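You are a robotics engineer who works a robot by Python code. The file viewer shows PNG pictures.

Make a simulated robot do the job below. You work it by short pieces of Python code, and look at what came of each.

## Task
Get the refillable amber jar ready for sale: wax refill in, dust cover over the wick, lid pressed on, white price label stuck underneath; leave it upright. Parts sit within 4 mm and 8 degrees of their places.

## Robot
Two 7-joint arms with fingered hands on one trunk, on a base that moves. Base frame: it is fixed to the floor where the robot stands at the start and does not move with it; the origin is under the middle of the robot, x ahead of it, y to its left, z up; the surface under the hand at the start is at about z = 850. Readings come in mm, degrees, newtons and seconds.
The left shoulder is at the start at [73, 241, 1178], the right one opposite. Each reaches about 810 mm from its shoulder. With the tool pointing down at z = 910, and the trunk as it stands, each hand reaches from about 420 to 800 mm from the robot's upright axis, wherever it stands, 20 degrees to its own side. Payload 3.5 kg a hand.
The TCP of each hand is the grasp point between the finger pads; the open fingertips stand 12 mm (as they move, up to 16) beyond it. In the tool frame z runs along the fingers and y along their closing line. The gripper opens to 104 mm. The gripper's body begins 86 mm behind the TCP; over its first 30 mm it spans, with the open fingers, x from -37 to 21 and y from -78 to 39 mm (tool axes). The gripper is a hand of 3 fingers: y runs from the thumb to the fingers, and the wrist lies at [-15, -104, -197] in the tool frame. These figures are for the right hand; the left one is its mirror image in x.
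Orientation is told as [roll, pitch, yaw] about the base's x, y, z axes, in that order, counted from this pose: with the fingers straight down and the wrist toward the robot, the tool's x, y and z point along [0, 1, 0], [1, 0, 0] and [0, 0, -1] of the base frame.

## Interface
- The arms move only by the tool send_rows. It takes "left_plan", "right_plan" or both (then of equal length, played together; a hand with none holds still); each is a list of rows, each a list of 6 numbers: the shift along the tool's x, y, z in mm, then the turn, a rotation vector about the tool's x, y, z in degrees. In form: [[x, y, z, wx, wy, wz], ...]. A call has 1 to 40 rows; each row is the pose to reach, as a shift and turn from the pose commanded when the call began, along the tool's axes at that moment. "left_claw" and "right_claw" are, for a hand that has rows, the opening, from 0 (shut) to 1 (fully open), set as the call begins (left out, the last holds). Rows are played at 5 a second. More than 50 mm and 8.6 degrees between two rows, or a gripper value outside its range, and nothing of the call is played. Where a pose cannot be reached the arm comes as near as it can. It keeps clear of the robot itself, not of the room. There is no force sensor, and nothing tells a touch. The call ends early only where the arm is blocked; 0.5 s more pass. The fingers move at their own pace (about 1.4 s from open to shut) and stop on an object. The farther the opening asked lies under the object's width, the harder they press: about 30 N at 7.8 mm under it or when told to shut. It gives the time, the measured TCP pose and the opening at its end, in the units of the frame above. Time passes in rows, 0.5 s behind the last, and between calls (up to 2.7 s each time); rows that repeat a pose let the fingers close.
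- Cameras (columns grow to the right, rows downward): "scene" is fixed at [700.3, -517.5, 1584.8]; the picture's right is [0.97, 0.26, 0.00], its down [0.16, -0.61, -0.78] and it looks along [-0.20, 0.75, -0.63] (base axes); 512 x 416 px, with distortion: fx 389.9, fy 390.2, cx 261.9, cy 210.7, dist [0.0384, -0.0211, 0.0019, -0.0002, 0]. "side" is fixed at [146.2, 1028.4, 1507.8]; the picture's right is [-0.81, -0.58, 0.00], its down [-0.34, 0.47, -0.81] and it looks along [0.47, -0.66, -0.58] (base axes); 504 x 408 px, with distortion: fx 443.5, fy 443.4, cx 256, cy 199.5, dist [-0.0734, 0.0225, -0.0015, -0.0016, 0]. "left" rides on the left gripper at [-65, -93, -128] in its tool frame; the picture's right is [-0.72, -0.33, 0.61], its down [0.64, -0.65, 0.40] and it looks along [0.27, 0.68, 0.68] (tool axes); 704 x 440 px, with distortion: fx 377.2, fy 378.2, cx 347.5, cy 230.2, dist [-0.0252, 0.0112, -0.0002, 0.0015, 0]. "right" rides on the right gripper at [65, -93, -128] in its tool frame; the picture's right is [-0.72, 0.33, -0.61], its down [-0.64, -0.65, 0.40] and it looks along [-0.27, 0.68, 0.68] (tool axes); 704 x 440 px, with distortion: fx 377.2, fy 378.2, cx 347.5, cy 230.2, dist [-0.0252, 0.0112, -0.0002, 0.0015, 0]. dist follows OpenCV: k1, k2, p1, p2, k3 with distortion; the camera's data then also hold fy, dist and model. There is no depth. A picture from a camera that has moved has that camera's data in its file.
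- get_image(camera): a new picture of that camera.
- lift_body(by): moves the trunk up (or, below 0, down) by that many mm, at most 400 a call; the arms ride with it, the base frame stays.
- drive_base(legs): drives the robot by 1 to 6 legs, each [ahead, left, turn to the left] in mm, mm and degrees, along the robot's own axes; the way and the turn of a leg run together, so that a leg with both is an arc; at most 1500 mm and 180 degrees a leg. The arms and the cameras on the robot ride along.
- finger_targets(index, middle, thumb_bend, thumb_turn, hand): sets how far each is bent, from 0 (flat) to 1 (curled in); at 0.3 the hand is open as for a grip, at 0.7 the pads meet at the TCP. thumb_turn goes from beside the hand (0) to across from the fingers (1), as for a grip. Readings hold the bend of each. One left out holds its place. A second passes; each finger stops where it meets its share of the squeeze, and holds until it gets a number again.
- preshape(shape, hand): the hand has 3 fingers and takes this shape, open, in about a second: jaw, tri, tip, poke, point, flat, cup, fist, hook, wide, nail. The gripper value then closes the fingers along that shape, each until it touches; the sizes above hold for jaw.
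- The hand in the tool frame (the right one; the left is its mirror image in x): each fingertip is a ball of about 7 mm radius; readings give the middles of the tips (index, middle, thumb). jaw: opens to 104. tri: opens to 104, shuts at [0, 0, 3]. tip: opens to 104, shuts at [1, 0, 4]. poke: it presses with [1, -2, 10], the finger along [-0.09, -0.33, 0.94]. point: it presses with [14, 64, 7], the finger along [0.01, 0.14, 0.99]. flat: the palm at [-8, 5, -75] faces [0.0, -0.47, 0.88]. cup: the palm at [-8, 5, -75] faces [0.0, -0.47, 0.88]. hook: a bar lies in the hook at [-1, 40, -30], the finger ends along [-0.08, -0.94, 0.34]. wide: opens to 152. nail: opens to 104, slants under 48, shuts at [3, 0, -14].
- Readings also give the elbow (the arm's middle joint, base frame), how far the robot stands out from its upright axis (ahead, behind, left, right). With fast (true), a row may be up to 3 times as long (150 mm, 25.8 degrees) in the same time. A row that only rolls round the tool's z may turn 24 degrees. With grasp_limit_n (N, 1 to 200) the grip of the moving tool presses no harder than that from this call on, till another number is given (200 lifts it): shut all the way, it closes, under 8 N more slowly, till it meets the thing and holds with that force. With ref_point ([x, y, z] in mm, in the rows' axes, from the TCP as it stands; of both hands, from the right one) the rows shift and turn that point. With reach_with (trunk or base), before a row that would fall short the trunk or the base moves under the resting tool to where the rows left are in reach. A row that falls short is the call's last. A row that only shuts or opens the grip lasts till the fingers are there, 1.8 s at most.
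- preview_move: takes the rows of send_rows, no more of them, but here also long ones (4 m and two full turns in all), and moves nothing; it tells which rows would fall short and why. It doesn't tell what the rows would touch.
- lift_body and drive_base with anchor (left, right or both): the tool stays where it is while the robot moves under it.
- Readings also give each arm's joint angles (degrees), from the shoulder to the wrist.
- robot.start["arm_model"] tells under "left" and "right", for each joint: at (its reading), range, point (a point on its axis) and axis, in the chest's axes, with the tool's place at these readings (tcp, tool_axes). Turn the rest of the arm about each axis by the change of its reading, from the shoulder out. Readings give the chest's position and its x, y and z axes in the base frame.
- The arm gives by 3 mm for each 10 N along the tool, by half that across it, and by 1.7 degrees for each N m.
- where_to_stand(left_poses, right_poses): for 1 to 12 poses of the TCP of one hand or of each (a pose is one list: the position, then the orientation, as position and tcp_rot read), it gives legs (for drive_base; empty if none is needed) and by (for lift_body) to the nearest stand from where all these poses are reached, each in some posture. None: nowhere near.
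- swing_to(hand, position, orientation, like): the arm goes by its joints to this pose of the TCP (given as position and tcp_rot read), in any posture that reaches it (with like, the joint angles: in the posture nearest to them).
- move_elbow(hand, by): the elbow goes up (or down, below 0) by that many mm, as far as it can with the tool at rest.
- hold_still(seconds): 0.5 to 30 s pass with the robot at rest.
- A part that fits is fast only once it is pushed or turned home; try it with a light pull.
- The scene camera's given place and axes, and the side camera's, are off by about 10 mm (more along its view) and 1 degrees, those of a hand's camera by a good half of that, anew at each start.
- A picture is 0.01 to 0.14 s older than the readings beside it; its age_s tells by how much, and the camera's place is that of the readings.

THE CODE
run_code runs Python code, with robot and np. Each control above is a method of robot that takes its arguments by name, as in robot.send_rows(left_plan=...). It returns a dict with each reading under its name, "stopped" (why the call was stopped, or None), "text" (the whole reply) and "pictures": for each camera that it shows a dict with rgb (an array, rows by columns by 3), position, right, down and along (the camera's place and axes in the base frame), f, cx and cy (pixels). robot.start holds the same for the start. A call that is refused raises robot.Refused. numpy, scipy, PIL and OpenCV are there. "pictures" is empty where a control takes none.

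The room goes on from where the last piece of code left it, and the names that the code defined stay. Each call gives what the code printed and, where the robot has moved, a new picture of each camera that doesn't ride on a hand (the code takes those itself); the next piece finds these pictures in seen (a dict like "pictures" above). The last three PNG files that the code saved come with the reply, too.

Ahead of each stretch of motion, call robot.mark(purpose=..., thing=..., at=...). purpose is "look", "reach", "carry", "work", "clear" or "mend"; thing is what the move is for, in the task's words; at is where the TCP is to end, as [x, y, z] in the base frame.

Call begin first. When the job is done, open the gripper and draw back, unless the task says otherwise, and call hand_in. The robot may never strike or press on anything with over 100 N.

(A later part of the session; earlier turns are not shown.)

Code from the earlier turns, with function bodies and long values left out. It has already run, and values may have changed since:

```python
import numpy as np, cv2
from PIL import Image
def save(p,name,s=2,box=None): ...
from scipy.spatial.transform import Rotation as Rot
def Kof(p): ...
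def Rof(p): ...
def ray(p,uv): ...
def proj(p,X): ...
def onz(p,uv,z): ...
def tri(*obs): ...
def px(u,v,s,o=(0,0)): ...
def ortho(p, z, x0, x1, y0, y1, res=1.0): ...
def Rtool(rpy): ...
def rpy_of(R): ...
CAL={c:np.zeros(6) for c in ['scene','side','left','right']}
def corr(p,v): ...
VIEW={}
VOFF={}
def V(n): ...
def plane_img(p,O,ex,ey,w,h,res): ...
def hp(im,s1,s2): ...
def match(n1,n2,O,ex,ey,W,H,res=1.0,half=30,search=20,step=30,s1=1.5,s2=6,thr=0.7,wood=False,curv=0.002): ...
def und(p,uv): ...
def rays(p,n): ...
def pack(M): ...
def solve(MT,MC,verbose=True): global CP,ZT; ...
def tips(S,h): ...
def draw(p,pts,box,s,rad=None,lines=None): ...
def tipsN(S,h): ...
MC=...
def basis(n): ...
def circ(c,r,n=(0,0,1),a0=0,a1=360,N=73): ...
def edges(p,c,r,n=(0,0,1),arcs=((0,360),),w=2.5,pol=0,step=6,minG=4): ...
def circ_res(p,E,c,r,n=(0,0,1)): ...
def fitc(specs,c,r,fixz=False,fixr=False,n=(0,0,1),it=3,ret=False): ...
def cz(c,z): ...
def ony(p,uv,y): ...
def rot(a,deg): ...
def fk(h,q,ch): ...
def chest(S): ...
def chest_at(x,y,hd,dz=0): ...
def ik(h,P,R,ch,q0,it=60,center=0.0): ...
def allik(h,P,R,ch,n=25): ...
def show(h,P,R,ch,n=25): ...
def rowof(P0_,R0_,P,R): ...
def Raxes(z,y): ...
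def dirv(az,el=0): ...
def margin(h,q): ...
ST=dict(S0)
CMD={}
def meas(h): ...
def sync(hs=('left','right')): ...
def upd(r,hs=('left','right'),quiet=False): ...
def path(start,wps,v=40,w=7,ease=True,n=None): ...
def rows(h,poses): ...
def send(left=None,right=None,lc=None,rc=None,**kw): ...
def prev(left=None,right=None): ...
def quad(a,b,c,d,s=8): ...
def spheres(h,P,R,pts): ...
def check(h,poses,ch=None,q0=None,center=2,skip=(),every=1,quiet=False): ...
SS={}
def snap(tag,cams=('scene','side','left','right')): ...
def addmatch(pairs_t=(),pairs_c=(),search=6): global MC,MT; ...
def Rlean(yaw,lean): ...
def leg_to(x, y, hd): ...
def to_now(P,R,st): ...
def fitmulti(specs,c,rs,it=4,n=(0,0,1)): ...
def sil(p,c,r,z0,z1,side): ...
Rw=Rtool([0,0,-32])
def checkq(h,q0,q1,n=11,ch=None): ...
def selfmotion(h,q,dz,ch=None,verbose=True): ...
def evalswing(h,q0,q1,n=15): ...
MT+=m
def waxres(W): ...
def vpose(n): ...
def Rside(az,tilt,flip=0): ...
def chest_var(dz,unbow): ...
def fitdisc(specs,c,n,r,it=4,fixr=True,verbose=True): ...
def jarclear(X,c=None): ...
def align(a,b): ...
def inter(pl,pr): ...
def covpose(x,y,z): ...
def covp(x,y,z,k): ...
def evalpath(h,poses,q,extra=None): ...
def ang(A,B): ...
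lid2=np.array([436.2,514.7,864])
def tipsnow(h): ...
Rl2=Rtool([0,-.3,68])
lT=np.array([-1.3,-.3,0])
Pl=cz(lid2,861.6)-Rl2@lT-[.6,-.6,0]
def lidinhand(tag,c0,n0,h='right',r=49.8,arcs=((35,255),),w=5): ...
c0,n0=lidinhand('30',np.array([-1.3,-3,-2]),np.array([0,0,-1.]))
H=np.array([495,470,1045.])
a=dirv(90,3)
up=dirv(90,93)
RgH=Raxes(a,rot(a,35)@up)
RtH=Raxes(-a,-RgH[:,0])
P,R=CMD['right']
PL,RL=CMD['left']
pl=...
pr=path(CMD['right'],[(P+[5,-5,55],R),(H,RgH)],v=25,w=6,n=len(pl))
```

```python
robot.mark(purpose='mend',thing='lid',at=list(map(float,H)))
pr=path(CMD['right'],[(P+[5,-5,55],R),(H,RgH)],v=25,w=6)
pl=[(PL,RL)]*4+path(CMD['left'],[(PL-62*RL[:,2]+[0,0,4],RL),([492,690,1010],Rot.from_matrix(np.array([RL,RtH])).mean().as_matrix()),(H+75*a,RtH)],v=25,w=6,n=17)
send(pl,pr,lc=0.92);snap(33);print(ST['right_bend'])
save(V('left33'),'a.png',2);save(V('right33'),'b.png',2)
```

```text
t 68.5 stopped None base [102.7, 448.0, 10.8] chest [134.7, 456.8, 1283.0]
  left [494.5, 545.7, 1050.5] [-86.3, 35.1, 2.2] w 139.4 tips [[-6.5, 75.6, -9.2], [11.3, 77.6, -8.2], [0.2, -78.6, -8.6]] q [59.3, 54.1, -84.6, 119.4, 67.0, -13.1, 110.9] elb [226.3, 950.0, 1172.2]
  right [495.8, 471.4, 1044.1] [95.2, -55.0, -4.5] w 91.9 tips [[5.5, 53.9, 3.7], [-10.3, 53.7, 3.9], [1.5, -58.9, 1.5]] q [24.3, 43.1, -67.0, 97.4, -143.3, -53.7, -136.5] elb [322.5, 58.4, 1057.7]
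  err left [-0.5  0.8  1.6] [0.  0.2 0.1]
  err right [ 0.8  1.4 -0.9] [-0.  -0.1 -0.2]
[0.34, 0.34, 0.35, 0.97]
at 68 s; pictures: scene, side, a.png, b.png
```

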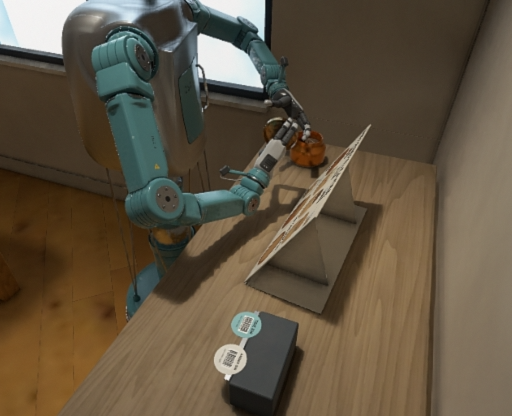

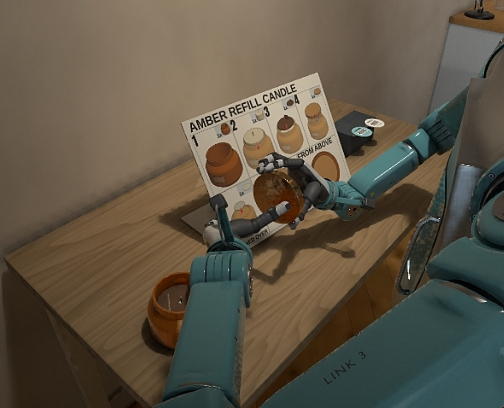

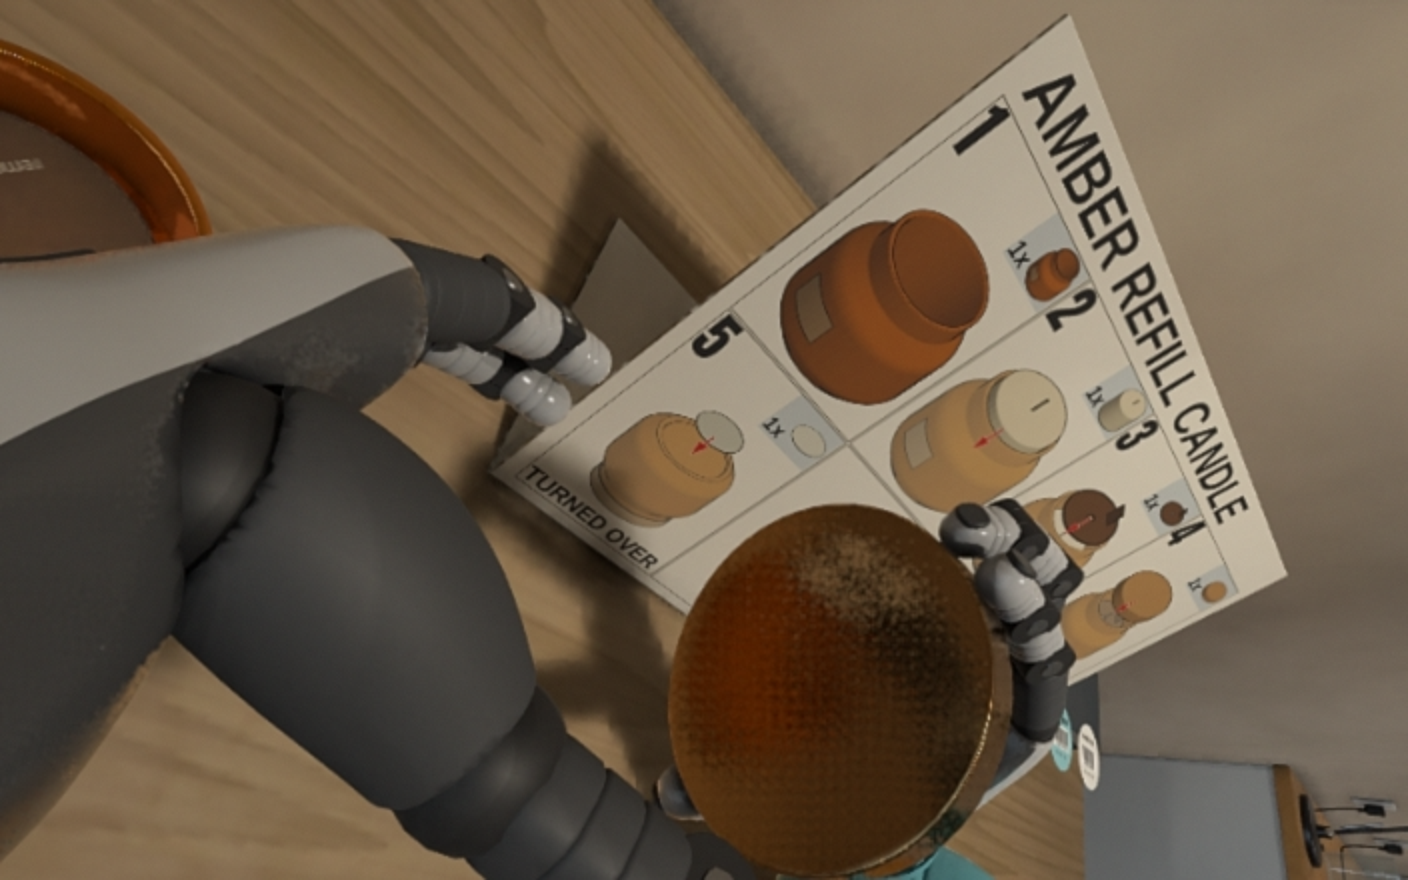

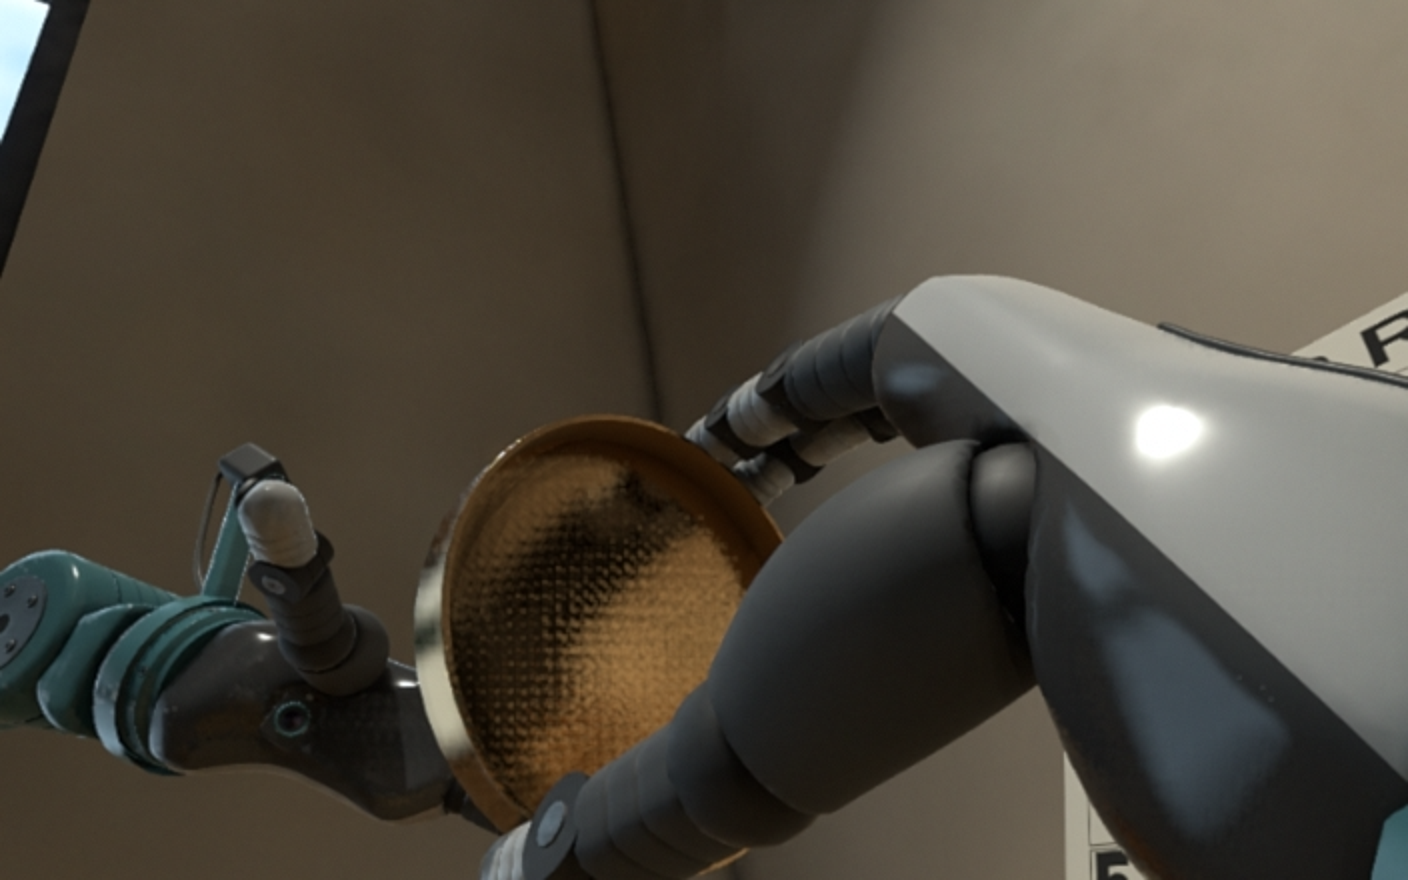

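```python
addmatch([('side0','left33'),('left8','left33')],[('left6','left33'),('side0','left33')]);solve(MT,MC,False);print(VOFF['left33'],vpose('left33')[0]-CMD['left'][0])
L,Rr,sd=V('left33'),V('right33'),V('side33');P,R=meas('right')
ct=P+R@[-1.2,-3,12];nt=R[:,2]
ct,nt,rt=fitdisc([(L,dict(w=7,step=4)),(sd,dict(w=2,arcs=((-60,120),)))],ct,nt,49.4)
ct,nt,rt=fitdisc([(L,dict(w=2,step=4)),(sd,dict(w=1.5))],ct,nt,49.4,fixr=False)
print('in right',R.T@(ct-P),R.T@nt*57.3)
ln=[circ(ct,rt,nt),circ(ct-14*nt,49.8,nt)]
Image.fromarray(draw(L,tips(ST,'right'),(310,230,560,440),5,7,lines=ln)).save('a.png')
Image.fromarray(draw(Rr,None,(190,190,430,440),4,lines=ln)).save('b.png')
Image.fromarray(draw(sd,None,(235,140,335,240),8,lines=ln)).save('c.png')
```

```text
card left6 left33 61 [ 0.3  1.8 -0.1]
card side0 left33 85 [ 0.2  1.3 -0.3]
table side0 left33 28 [-0.   0.5  0. ]
table left8 left33 32 [-0.1  0.9  0. ]
[ 0.1  0.3 -0.3 -0.  -0.   0.1] [-0.9  0.9  1.8]
c [494.08, 483.05, 1043.26] n [0.015, 0.998, 0.053] r 49.40 [83, 28] med 0.19 sd [0.07, 0.19, 0.11, 0.13, 0.16, 0.0]
c [494.54, 481.17, 1041.91] n [0.016, 0.999, 0.051] r 49.96 [82, 54] med 0.19 sd [0.12, 0.44, 0.31, 0.13, 0.14, 0.13]
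in right [-0.5 -3.   9.6] [-0.6  0.3 57.3]
at 68 s; pictures: a.png, b.png, c.png
```

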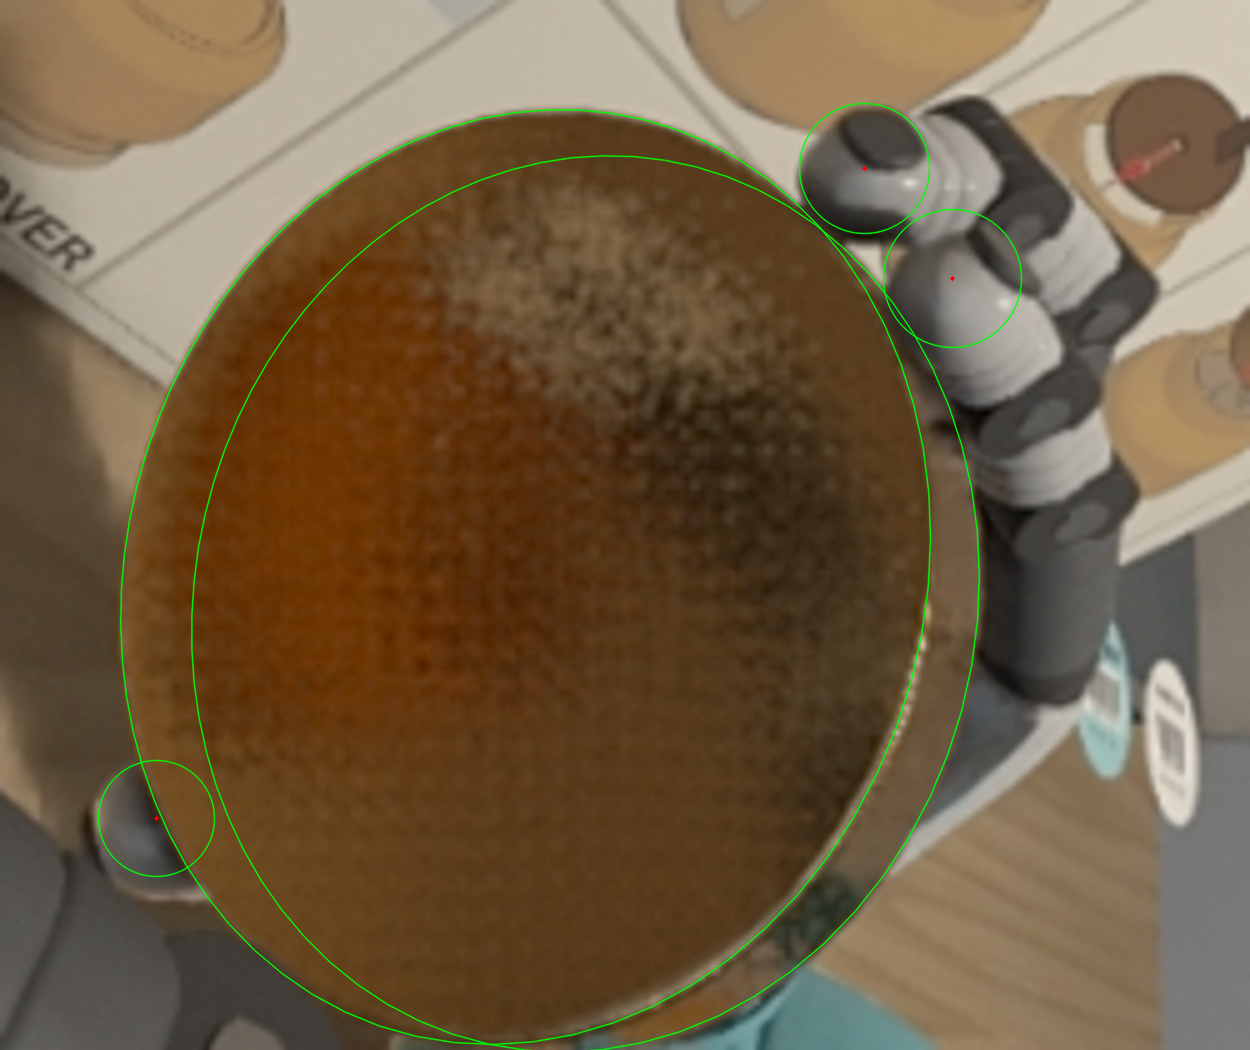

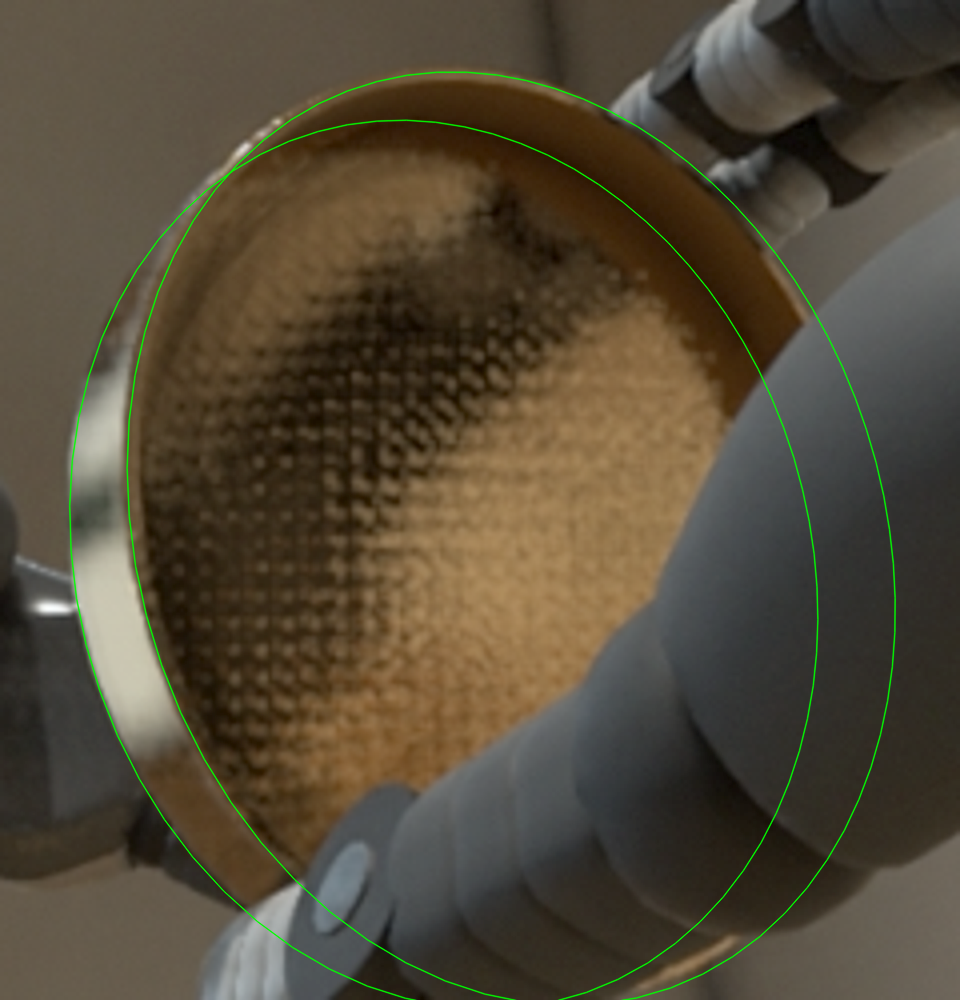

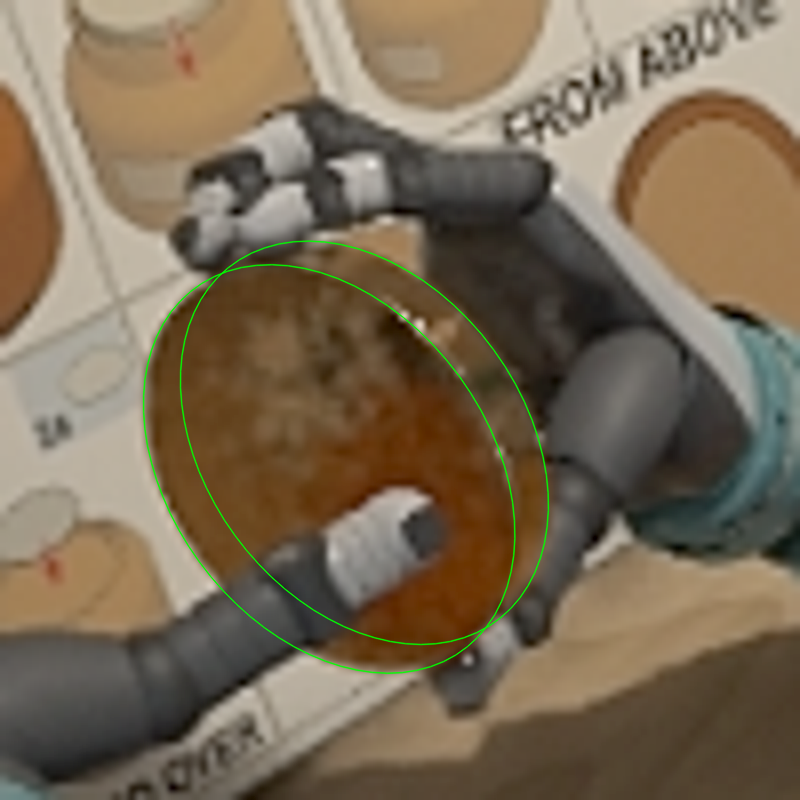

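```python
Rt2=align(RtH[:,2],-nt)@RtH;ctm=np.array([494.4,481.6,1042.2])
Pt=ctm-Rt2@[1.3,-2.7,-5.5]-np.array([-.8,.8,1.6])
send(left=path(CMD['left'],[(Pt+22*nt,Rt2),(Pt,Rt2)],v=18),lc=0.76);snap(34,['left','right'])
P,R=meas('left');print(R.T@(ctm-P))
send(left=[CMD['left']]*6,lc=0.5,grasp_limit_n=6);print(ST['left_bend'],ST['right_bend'],ST['right_fingertips']);snap(35)
Image.fromarray(np.hstack([draw(V('left'+t),tips(SS[t],'left'),(230,160,530,440),3,7) for t in('34','35')])).save('a.png')
Image.fromarray(np.hstack([draw(V('right'+t),tips(SS[t],'left'),(150,160,450,440),3,7) for t in('34','35')])).save('b.png')
Image.fromarray(np.hstack([draw(V('side35'),tips(ST,'left'),(235,140,335,240),8,7),draw(V('scene35'),tips(ST,'left'),(235,85,335,185),8,7)])).save('c.png')
```

```text
t 70.2 stopped None base [102.7, 448.0, 10.8] chest [134.9, 456.9, 1283.0]
  left [497.4, 476.2, 1042.6] [-86.9, 35.1, 1.0] w 114.3 tips [[-5.9, 64.6, 0.1], [10.6, 65.2, 0.9], [-0.4, -66.1, -2.2]] q [47.8, 40.8, -73.6, 117.6, 48.5, -23.9, 122.4] elb [246.9, 902.1, 1107.5]
  err left [-0.7  0.9  2.8] [-0.4  0.1  0.1]
[ 2.3 -2.1 -5.3]
t 72.1 stopped None base [102.7, 448.0, 10.8] chest [134.8, 456.9, 1283.0]
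  left [497.2, 476.5, 1042.6] [-87.0, 35.0, 1.0] w 92.0 tips [[-5.9, 53.6, 4.1], [11.0, 53.7, 3.6], [0.7, -59.6, 1.7]] q [47.8, 40.8, -73.6, 117.6, 48.5, -23.8, 122.4] elb [246.9, 902.1, 1107.5]
  err left [-0.9  1.2  2.8] [-0.5 -0.   0.2]
[0.35, 0.34, 0.34, 0.97] [0.35, 0.34, 0.35, 0.97] [[5.5, 52.5, 3.4], [-10.3, 53.7, 3.9], [0.8, -58.5, 1.9]]
at 72 s; pictures: scene, side, a.png, b.png, c.png
```

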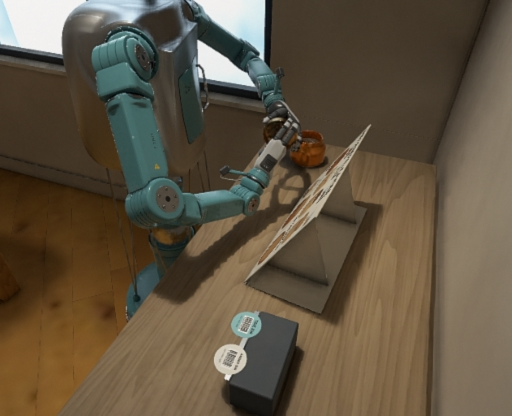

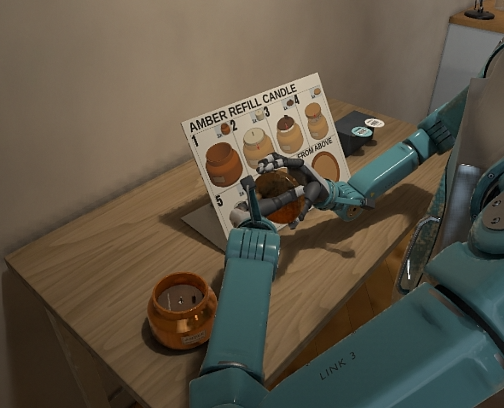

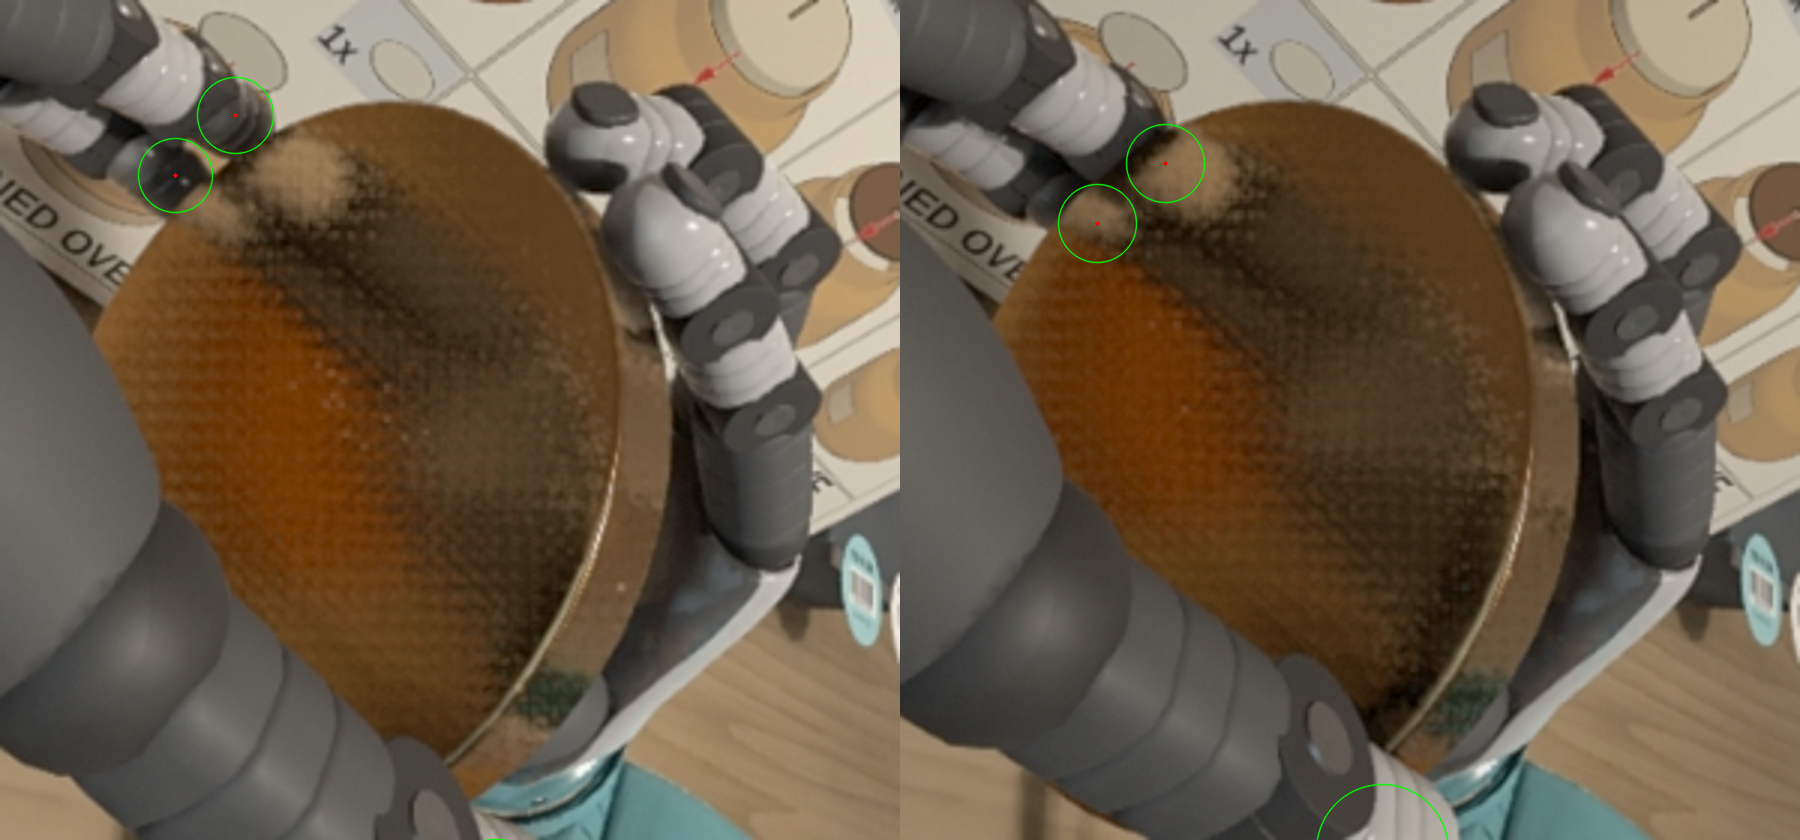

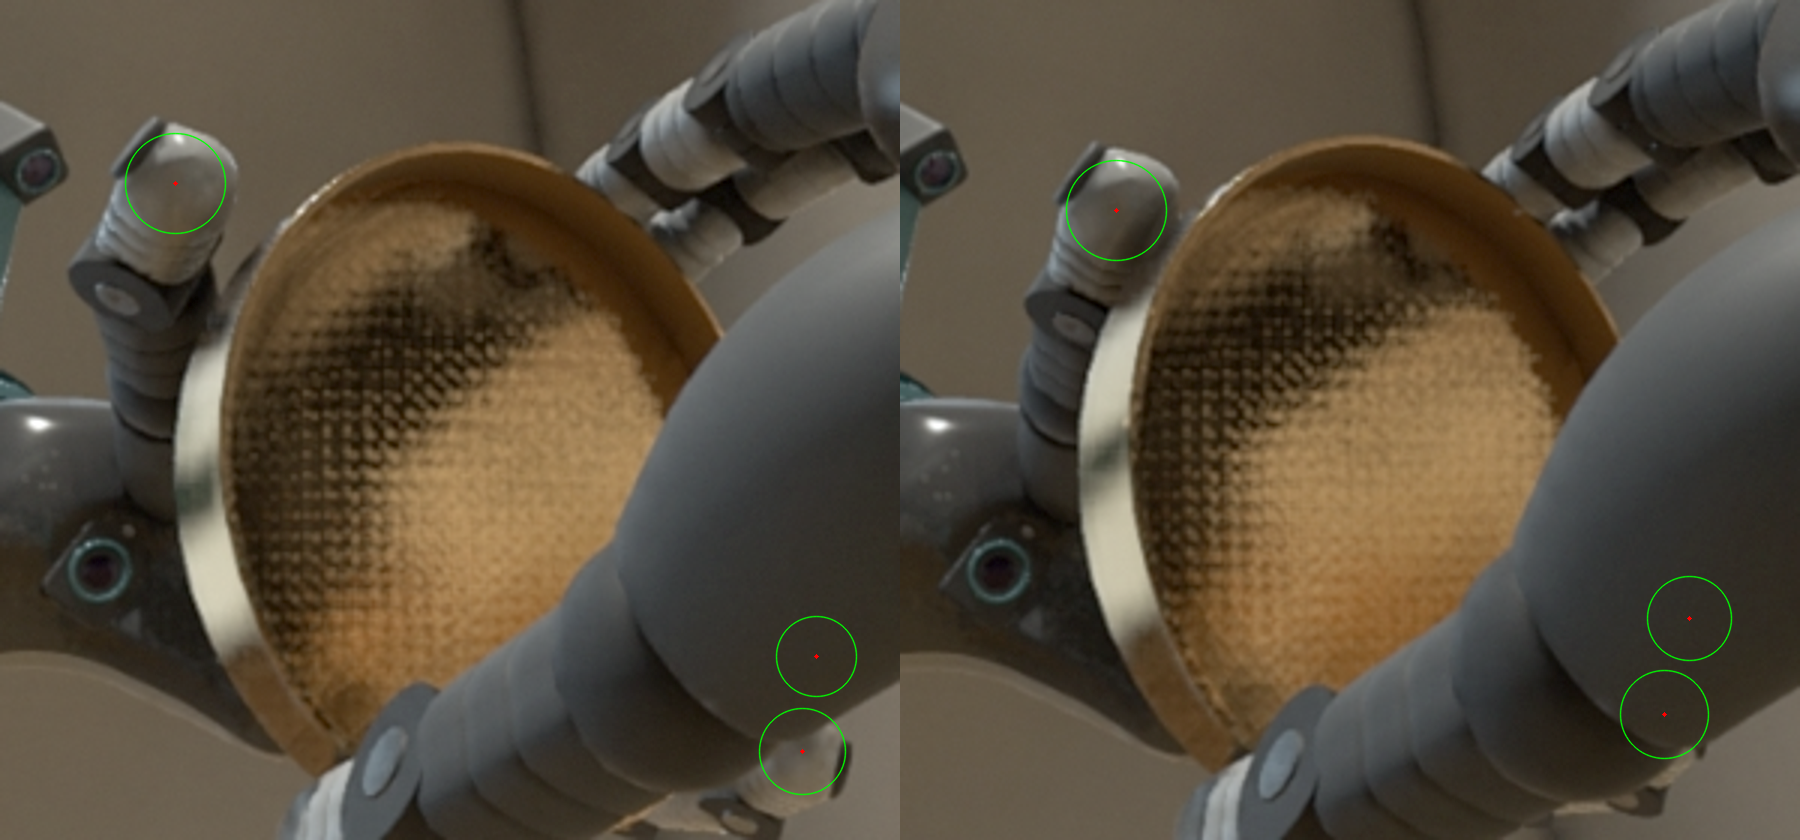

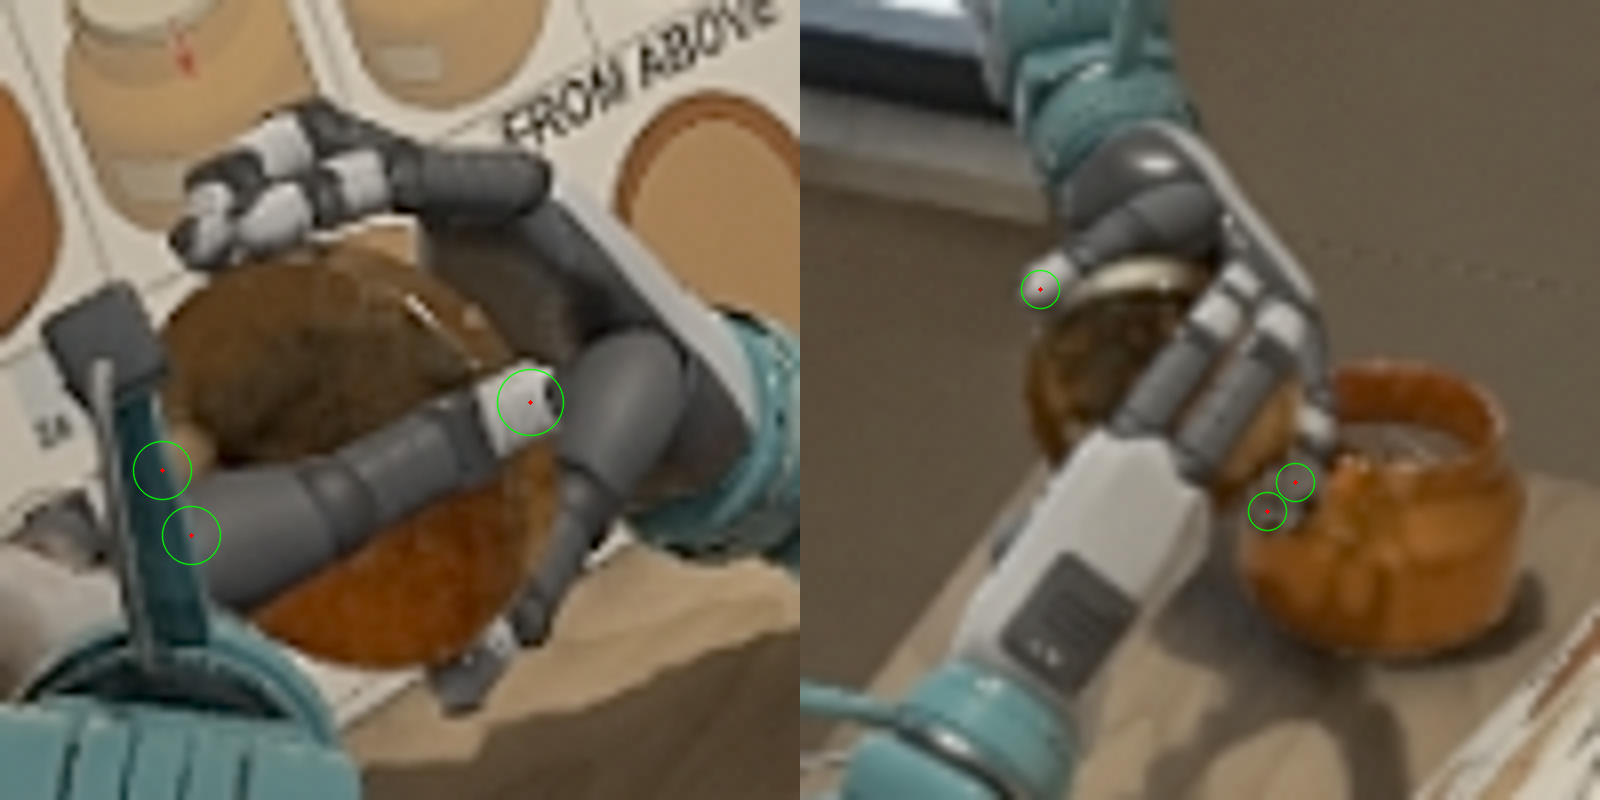

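```python
send(right=[CMD['right']]*3,rc=0.78);snap(36);print(ST['left_fingertips'],ST['left_bend'])
for t in('35','36'):
    S=SS[t];P=np.array(S['left_position']);R=Rtool(S['left_tcp_rot']);p=corr(VIEW['left'+t][1],CAL['left'])
    c,n,_=fitdisc([(p,dict(w=3,step=4))],ctm,nt,49.8,verbose=False);print(R.T@(c-P),R.T@n*57.3)
Image.fromarray(np.hstack([draw(V('left'+t),None,(230,160,530,440),3) for t in('35','36')])).save('a.png')
Image.fromarray(np.hstack([draw(V('right'+t),None,(150,160,450,440),3) for t in('35','36')])).save('b.png')
Jn,_=fitc([(V('side36'),dict(pol=1,w=2.5))],[552,679,940.4],43,fixz=True,fixr=True)
Jn,_=fitc([(V('side36'),dict(pol=1,w=1.5)),(V('scene36'),dict(pol=1,w=1.2,arcs=((-90,90),)))],Jn,43,fixr=True)
```

```text
t 74.1 stopped None base [102.7, 448.0, 10.8] chest [134.8, 456.9, 1283.0]
  right [495.8, 471.1, 1044.1] [95.1, -55.1, -4.2] w 118.5 tips [[5.8, 66.5, -1.5], [-11.3, 66.2, 0.0], [1.4, -66.7, -1.3]] q [24.3, 43.2, -67.0, 97.5, -143.3, -53.6, -136.5] elb [323.7, 59.6, 1064.3]
  err right [ 0.8  1.1 -0.9] [-0.1 -0.2 -0. ]
[[-5.9, 53.6, 4.1], [11.9, 53.0, 3.8], [-1.2, -58.9, 2.2]] [0.34, 0.34, 0.32, 0.97]
[ 1.7 -2.5 -4.1] [  2.7   0.9 -57.2]
[ 3.4 -0.4 -3.9] [ -2.   -1.8 -57.2]
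c [550.5 677.9 940.4] r 43.00 n [59] med 0.23
c [549.7 678.4 941.3] r 43.00 n [55, 30] med 0.24
at 74 s; pictures: scene, side, a.png, b.png
```

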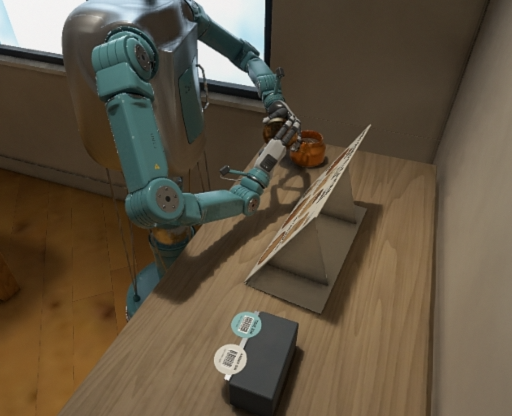

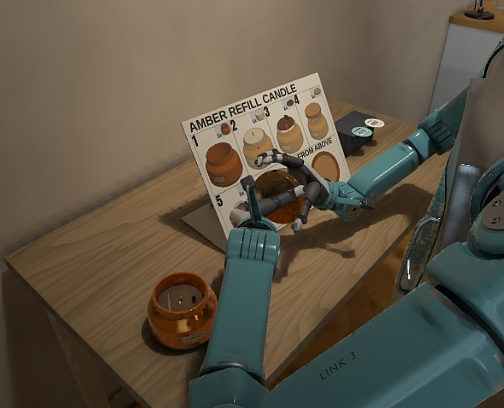

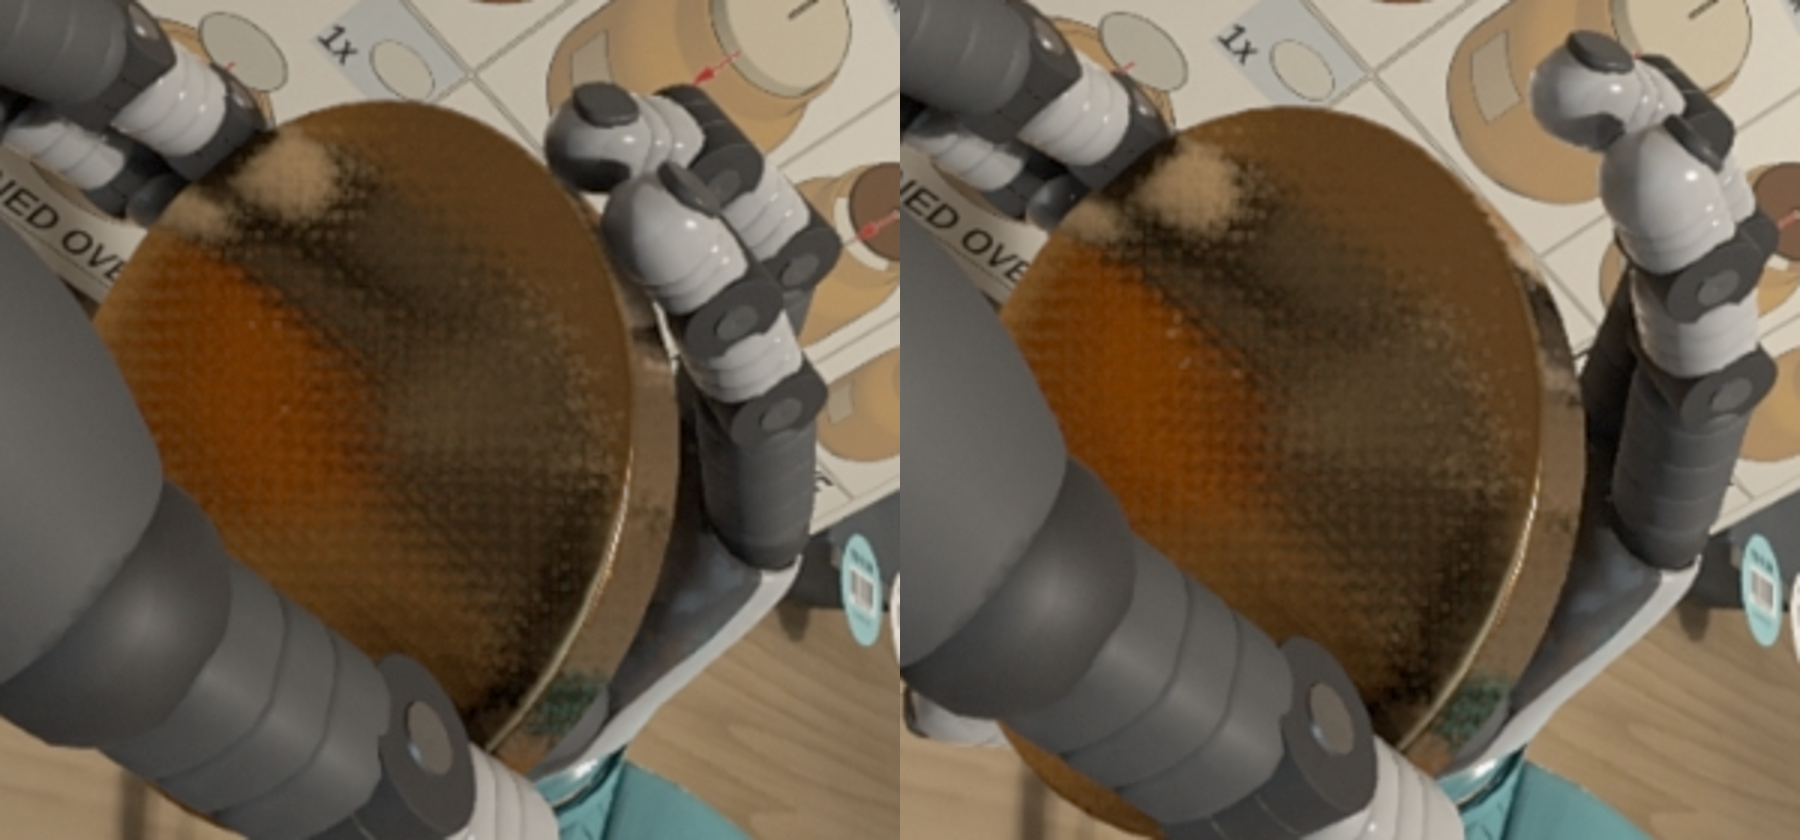

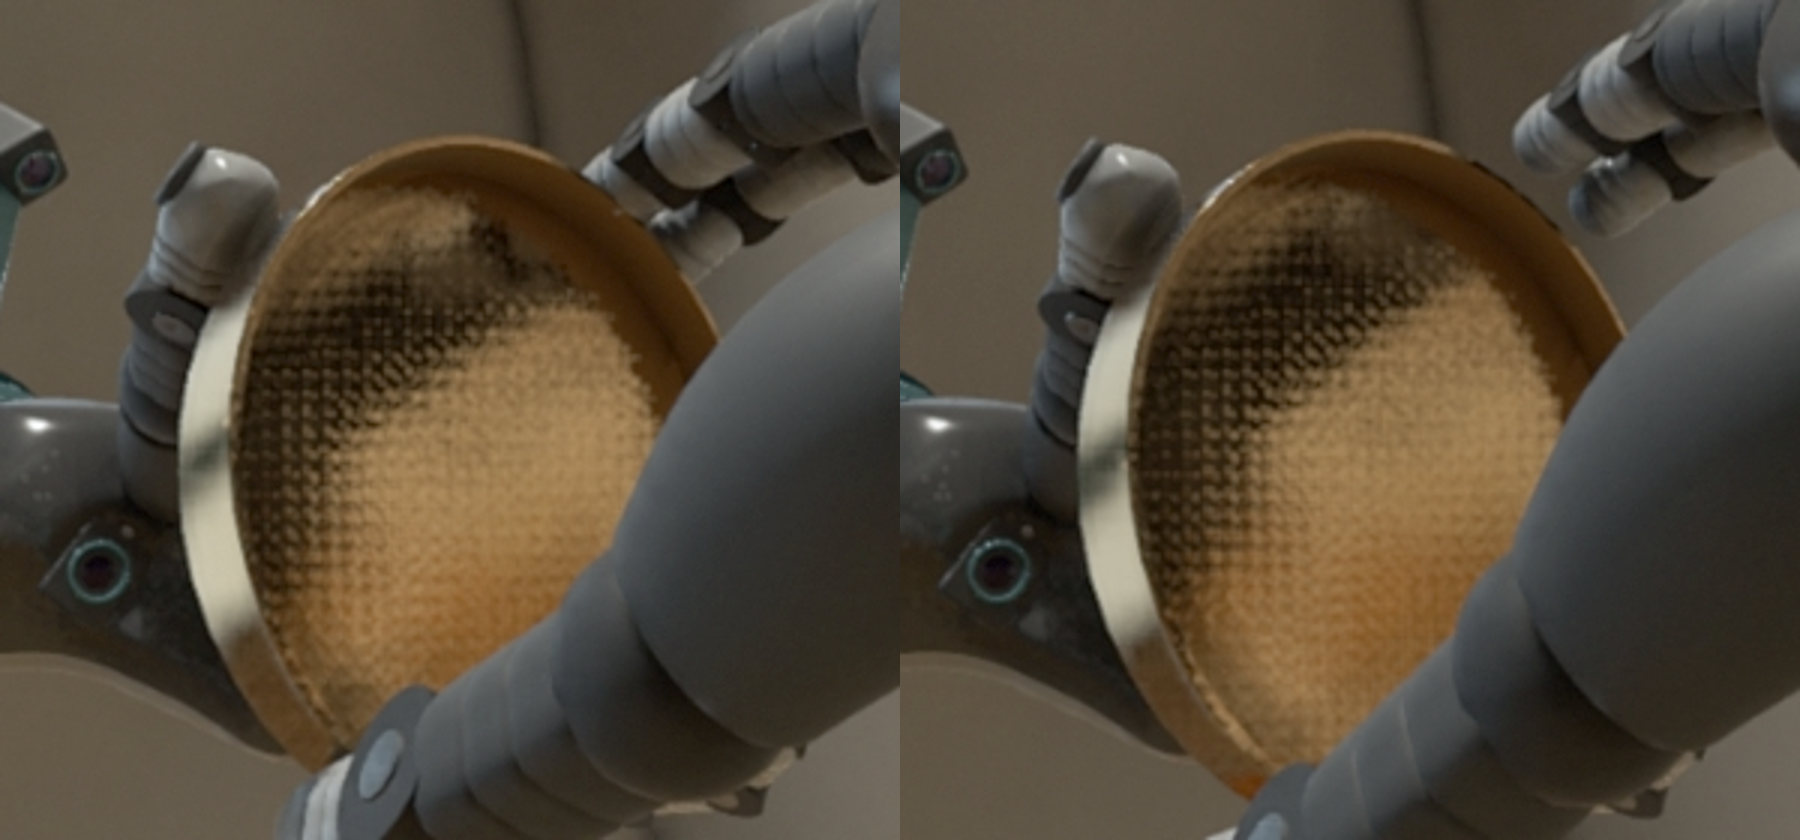

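```python
J=np.array([550.3,678.1,940.4]);lT=np.array([2.5,-1.5,10.0])
PL,RL=CMD['left'];PR,RR=CMD['right']
Ph=cz(J,949.5)-Rw@lT+[.5,0,0]
pl=path(CMD['left'],[(PL+38*nt+[0,0,3],RL),([525,620,1030],Rot.from_matrix(np.array([RL,Rw,Rw])).mean().as_matrix()),(Ph+[0,-3,22],Rw),(Ph,Rw)],v=28,w=7)
RW=Raxes(dirv(85,-22),dirv(-5));RW=rot(RW[:,2],-15)@RW
pr=[(PR,RR)]*2+path(CMD['right'],[([492,450,1010],RW)],n=len(pl)-2)
print(len(pl));check('left',pl,every=3);check('right',pr,every=3);inter(pl,pr);prev(pl,pr)
print([round(min(jarclear(P_+R_@np.array(t)) for t in[[-6,54,4],[11,54,4],[0,-59,2],[50,0,10],[-50,0,10]])) for P_,R_ in pl])
```

```text
20
0 [ 498.  490. 1042.] e0 [ 49  43 -74 118  53 -23 119] m26 elb [ 245.  913. 1118.] (83, 'palm', 'jar')
3 [ 503.  554. 1044.] e0 [ 66  53 -88 116  88 -17  83] m28 elb [ 243.  951. 1186.] (76, 'palm', 'jar')
6 [ 508.  575. 1041.] e0 [ 69  53 -84 113  91 -29  65] m31 elb [ 250.  952. 1197.] (81, 'fing', 'jar')
9 [ 514.  591. 1037.] e0 [ 73  51 -83 112  85 -39  55] m32 elb [ 262.  948. 1208.] (87, 'fing', 'jar')
12 [ 522.  612. 1032.] e0 [ 76  50 -82 113  77 -47  46] m31 elb [ 273.  944. 1218.] (89, 'fing', 'jar')
15 [ 537.  644. 1017.] e0 [ 78  49 -84 113  68 -52  35] m31 elb [ 278.  941. 1222.] (79, 'fing', 'jar')
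18 [551. 674. 969.] e0 [ 73  48 -86 110  58 -49  25] m34 elb [ 275.  939. 1204.] (32, 'fing', 'jar')
19 [551. 675. 960.] e0 [ 72  48 -85 109  57 -49  25] m35 elb [ 273.  938. 1199.] (23, 'fing', 'jar')
0 [ 495.  470. 1045.] e0 [  25   43  -67   98 -143  -54 -137] m21 elb [ 326.   57. 1063.] (39, 'fore', 'table')
3 [ 495.  468. 1042.] e0 [  24   45  -67  101 -139  -50 -139] m25 elb [ 322.   48. 1067.] (47, 'wrist', 'table')
6 [ 494.  465. 1035.] e0 [  20   48  -65  108 -131  -41 -143] m29 elb [ 309.   34. 1073.] (62, 'fore', 'table')
9 [ 494.  461. 1029.] e0 [  15   50  -60  114 -122  -32 -149] m23 elb [ 293.   23. 1076.] (80, 'fore', 'table')
12 [ 493.  457. 1023.] e0 [   7   50  -50  120 -109  -21 -160] m12 elb [ 268.   18. 1071.] (100, 'fore', 'table')
15 [ 493.  454. 1017.] e0 [ -14   29  -20  125 -109   11 -169] m3 elb [ 171.   77. 1018.] (107, 'fing', 'card')
18 [ 492.  450. 1011.] e0 [ -17   21  -13  129 -130   26 -150] m15 elb [ 145.  111. 1006.] (100, 'fing', 'card')
19 [ 492.  450. 1010.] e0 [ -17   21  -13  130 -132   27 -148] m14 elb [ 146.  110. 1006.] (100, 'fing', 'card')
[(49, 'fing', 'fing'), (72, 'fing', 'fing'), (95, 'fing', 'fing'), (108, 'fing', 'fing'), (114, 'fing', 'fing'), (118, 'fing', 'fing'), (122, 'fing', 'fing'), (125, 'fing', 'fing'), (128, 'fing', 'fing'), (131, 'fing', 'fing'), (134, 'fing', 'fing'), (138, 'fing', 'fing'), (144, 'fing', 'fing'), (152, 'fing', 'fing'), (160, 'fing', 'fing'), (168, 'fing', 'fing'), (177, 'fing', 'fing'), (187, 'fing', 'fing'), (196, 'fing', 'fing'), (198, 'fing', 'fing')]
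every row is in reach
left fingertips at the last pose, as now bent (base frame): [[591.0, 642.0, 958.0], [601.0, 657.0, 958.0], [499.0, 705.0, 959.0]]
right fingertips at the last pose, as now bent (base frame): [[554.0, 450.0, 1032.0], [558.0, 445.0, 1016.0], [427.0, 447.0, 995.0]]
[157, 134, 113, 103, 97, 88, 79, 71, 64, 59, 57, 57, 58, 59, 59, 56, 51, 40, 18, 9]
at 74 s; pictures: scene, side
```

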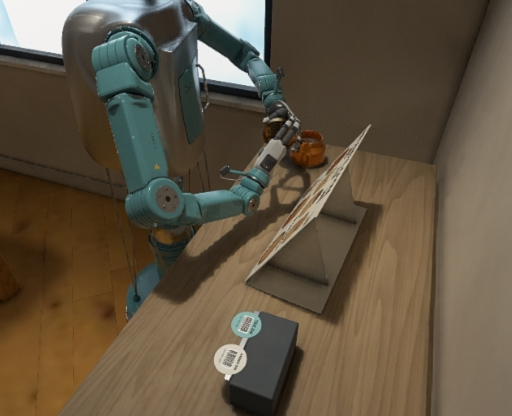

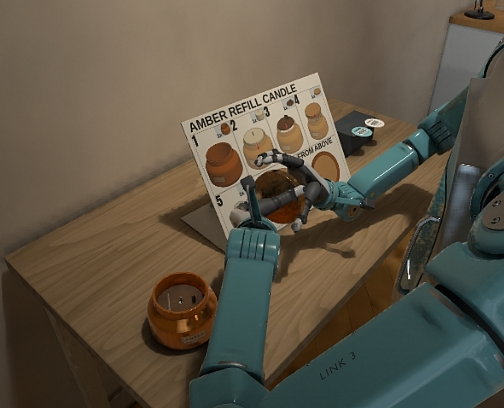

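```python
robot.mark(purpose='carry',thing='lid',at=[551,675,938])
send(pl,pr);snap(37);print(ST['left_bend'])
L,Rr=V('left37'),V('right37');P,R=meas('left');lb=P+R@lT;lt=lb+[0,0,14]
ln=[circ(J,46.8),circ(lb,50),circ(lt,49.5)]
Image.fromarray(draw(L,None,(230,160,560,440),4.5,lines=ln)).save('a.png')
save(Rr,'b.png',2)
Image.fromarray(draw(V('scene37'),None,(275,100,345,175),12,lines=ln)).save('c.png')
```

```text
t 78.6 stopped None base [102.7, 448.0, 10.8] chest [134.0, 458.6, 1281.9]
  left [549.0, 674.6, 960.2] [-0.2, -0.1, -32.0] w 97.3 tips [[-5.1, 52.8, 4.9], [11.0, 53.4, 3.3], [-0.1, -59.0, 1.0]] q [88.7, 47.2, -107.1, 109.3, 58.0, -38.3, 34.5] elb [289.6, 938.3, 1249.8]
  right [492.9, 449.0, 1009.1] [67.3, -14.1, 0.5] w 118.6 tips [[5.8, 66.5, -1.5], [-11.3, 66.2, 0.0], [1.4, -66.7, -1.3]] q [-17.4, 16.8, -10.1, 129.8, -128.3, 30.0, -154.0] elb [134.8, 129.4, 999.2]
  err left [-1.7 -0.6  0.7] [-0.2  0.  -0. ]
  err right [ 0.9 -1.  -0.9] [ 0.  -0.2 -0.2]
[0.34, 0.34, 0.31, 0.97]
at 79 s; pictures: scene, side, a.png, b.png, c.png
```

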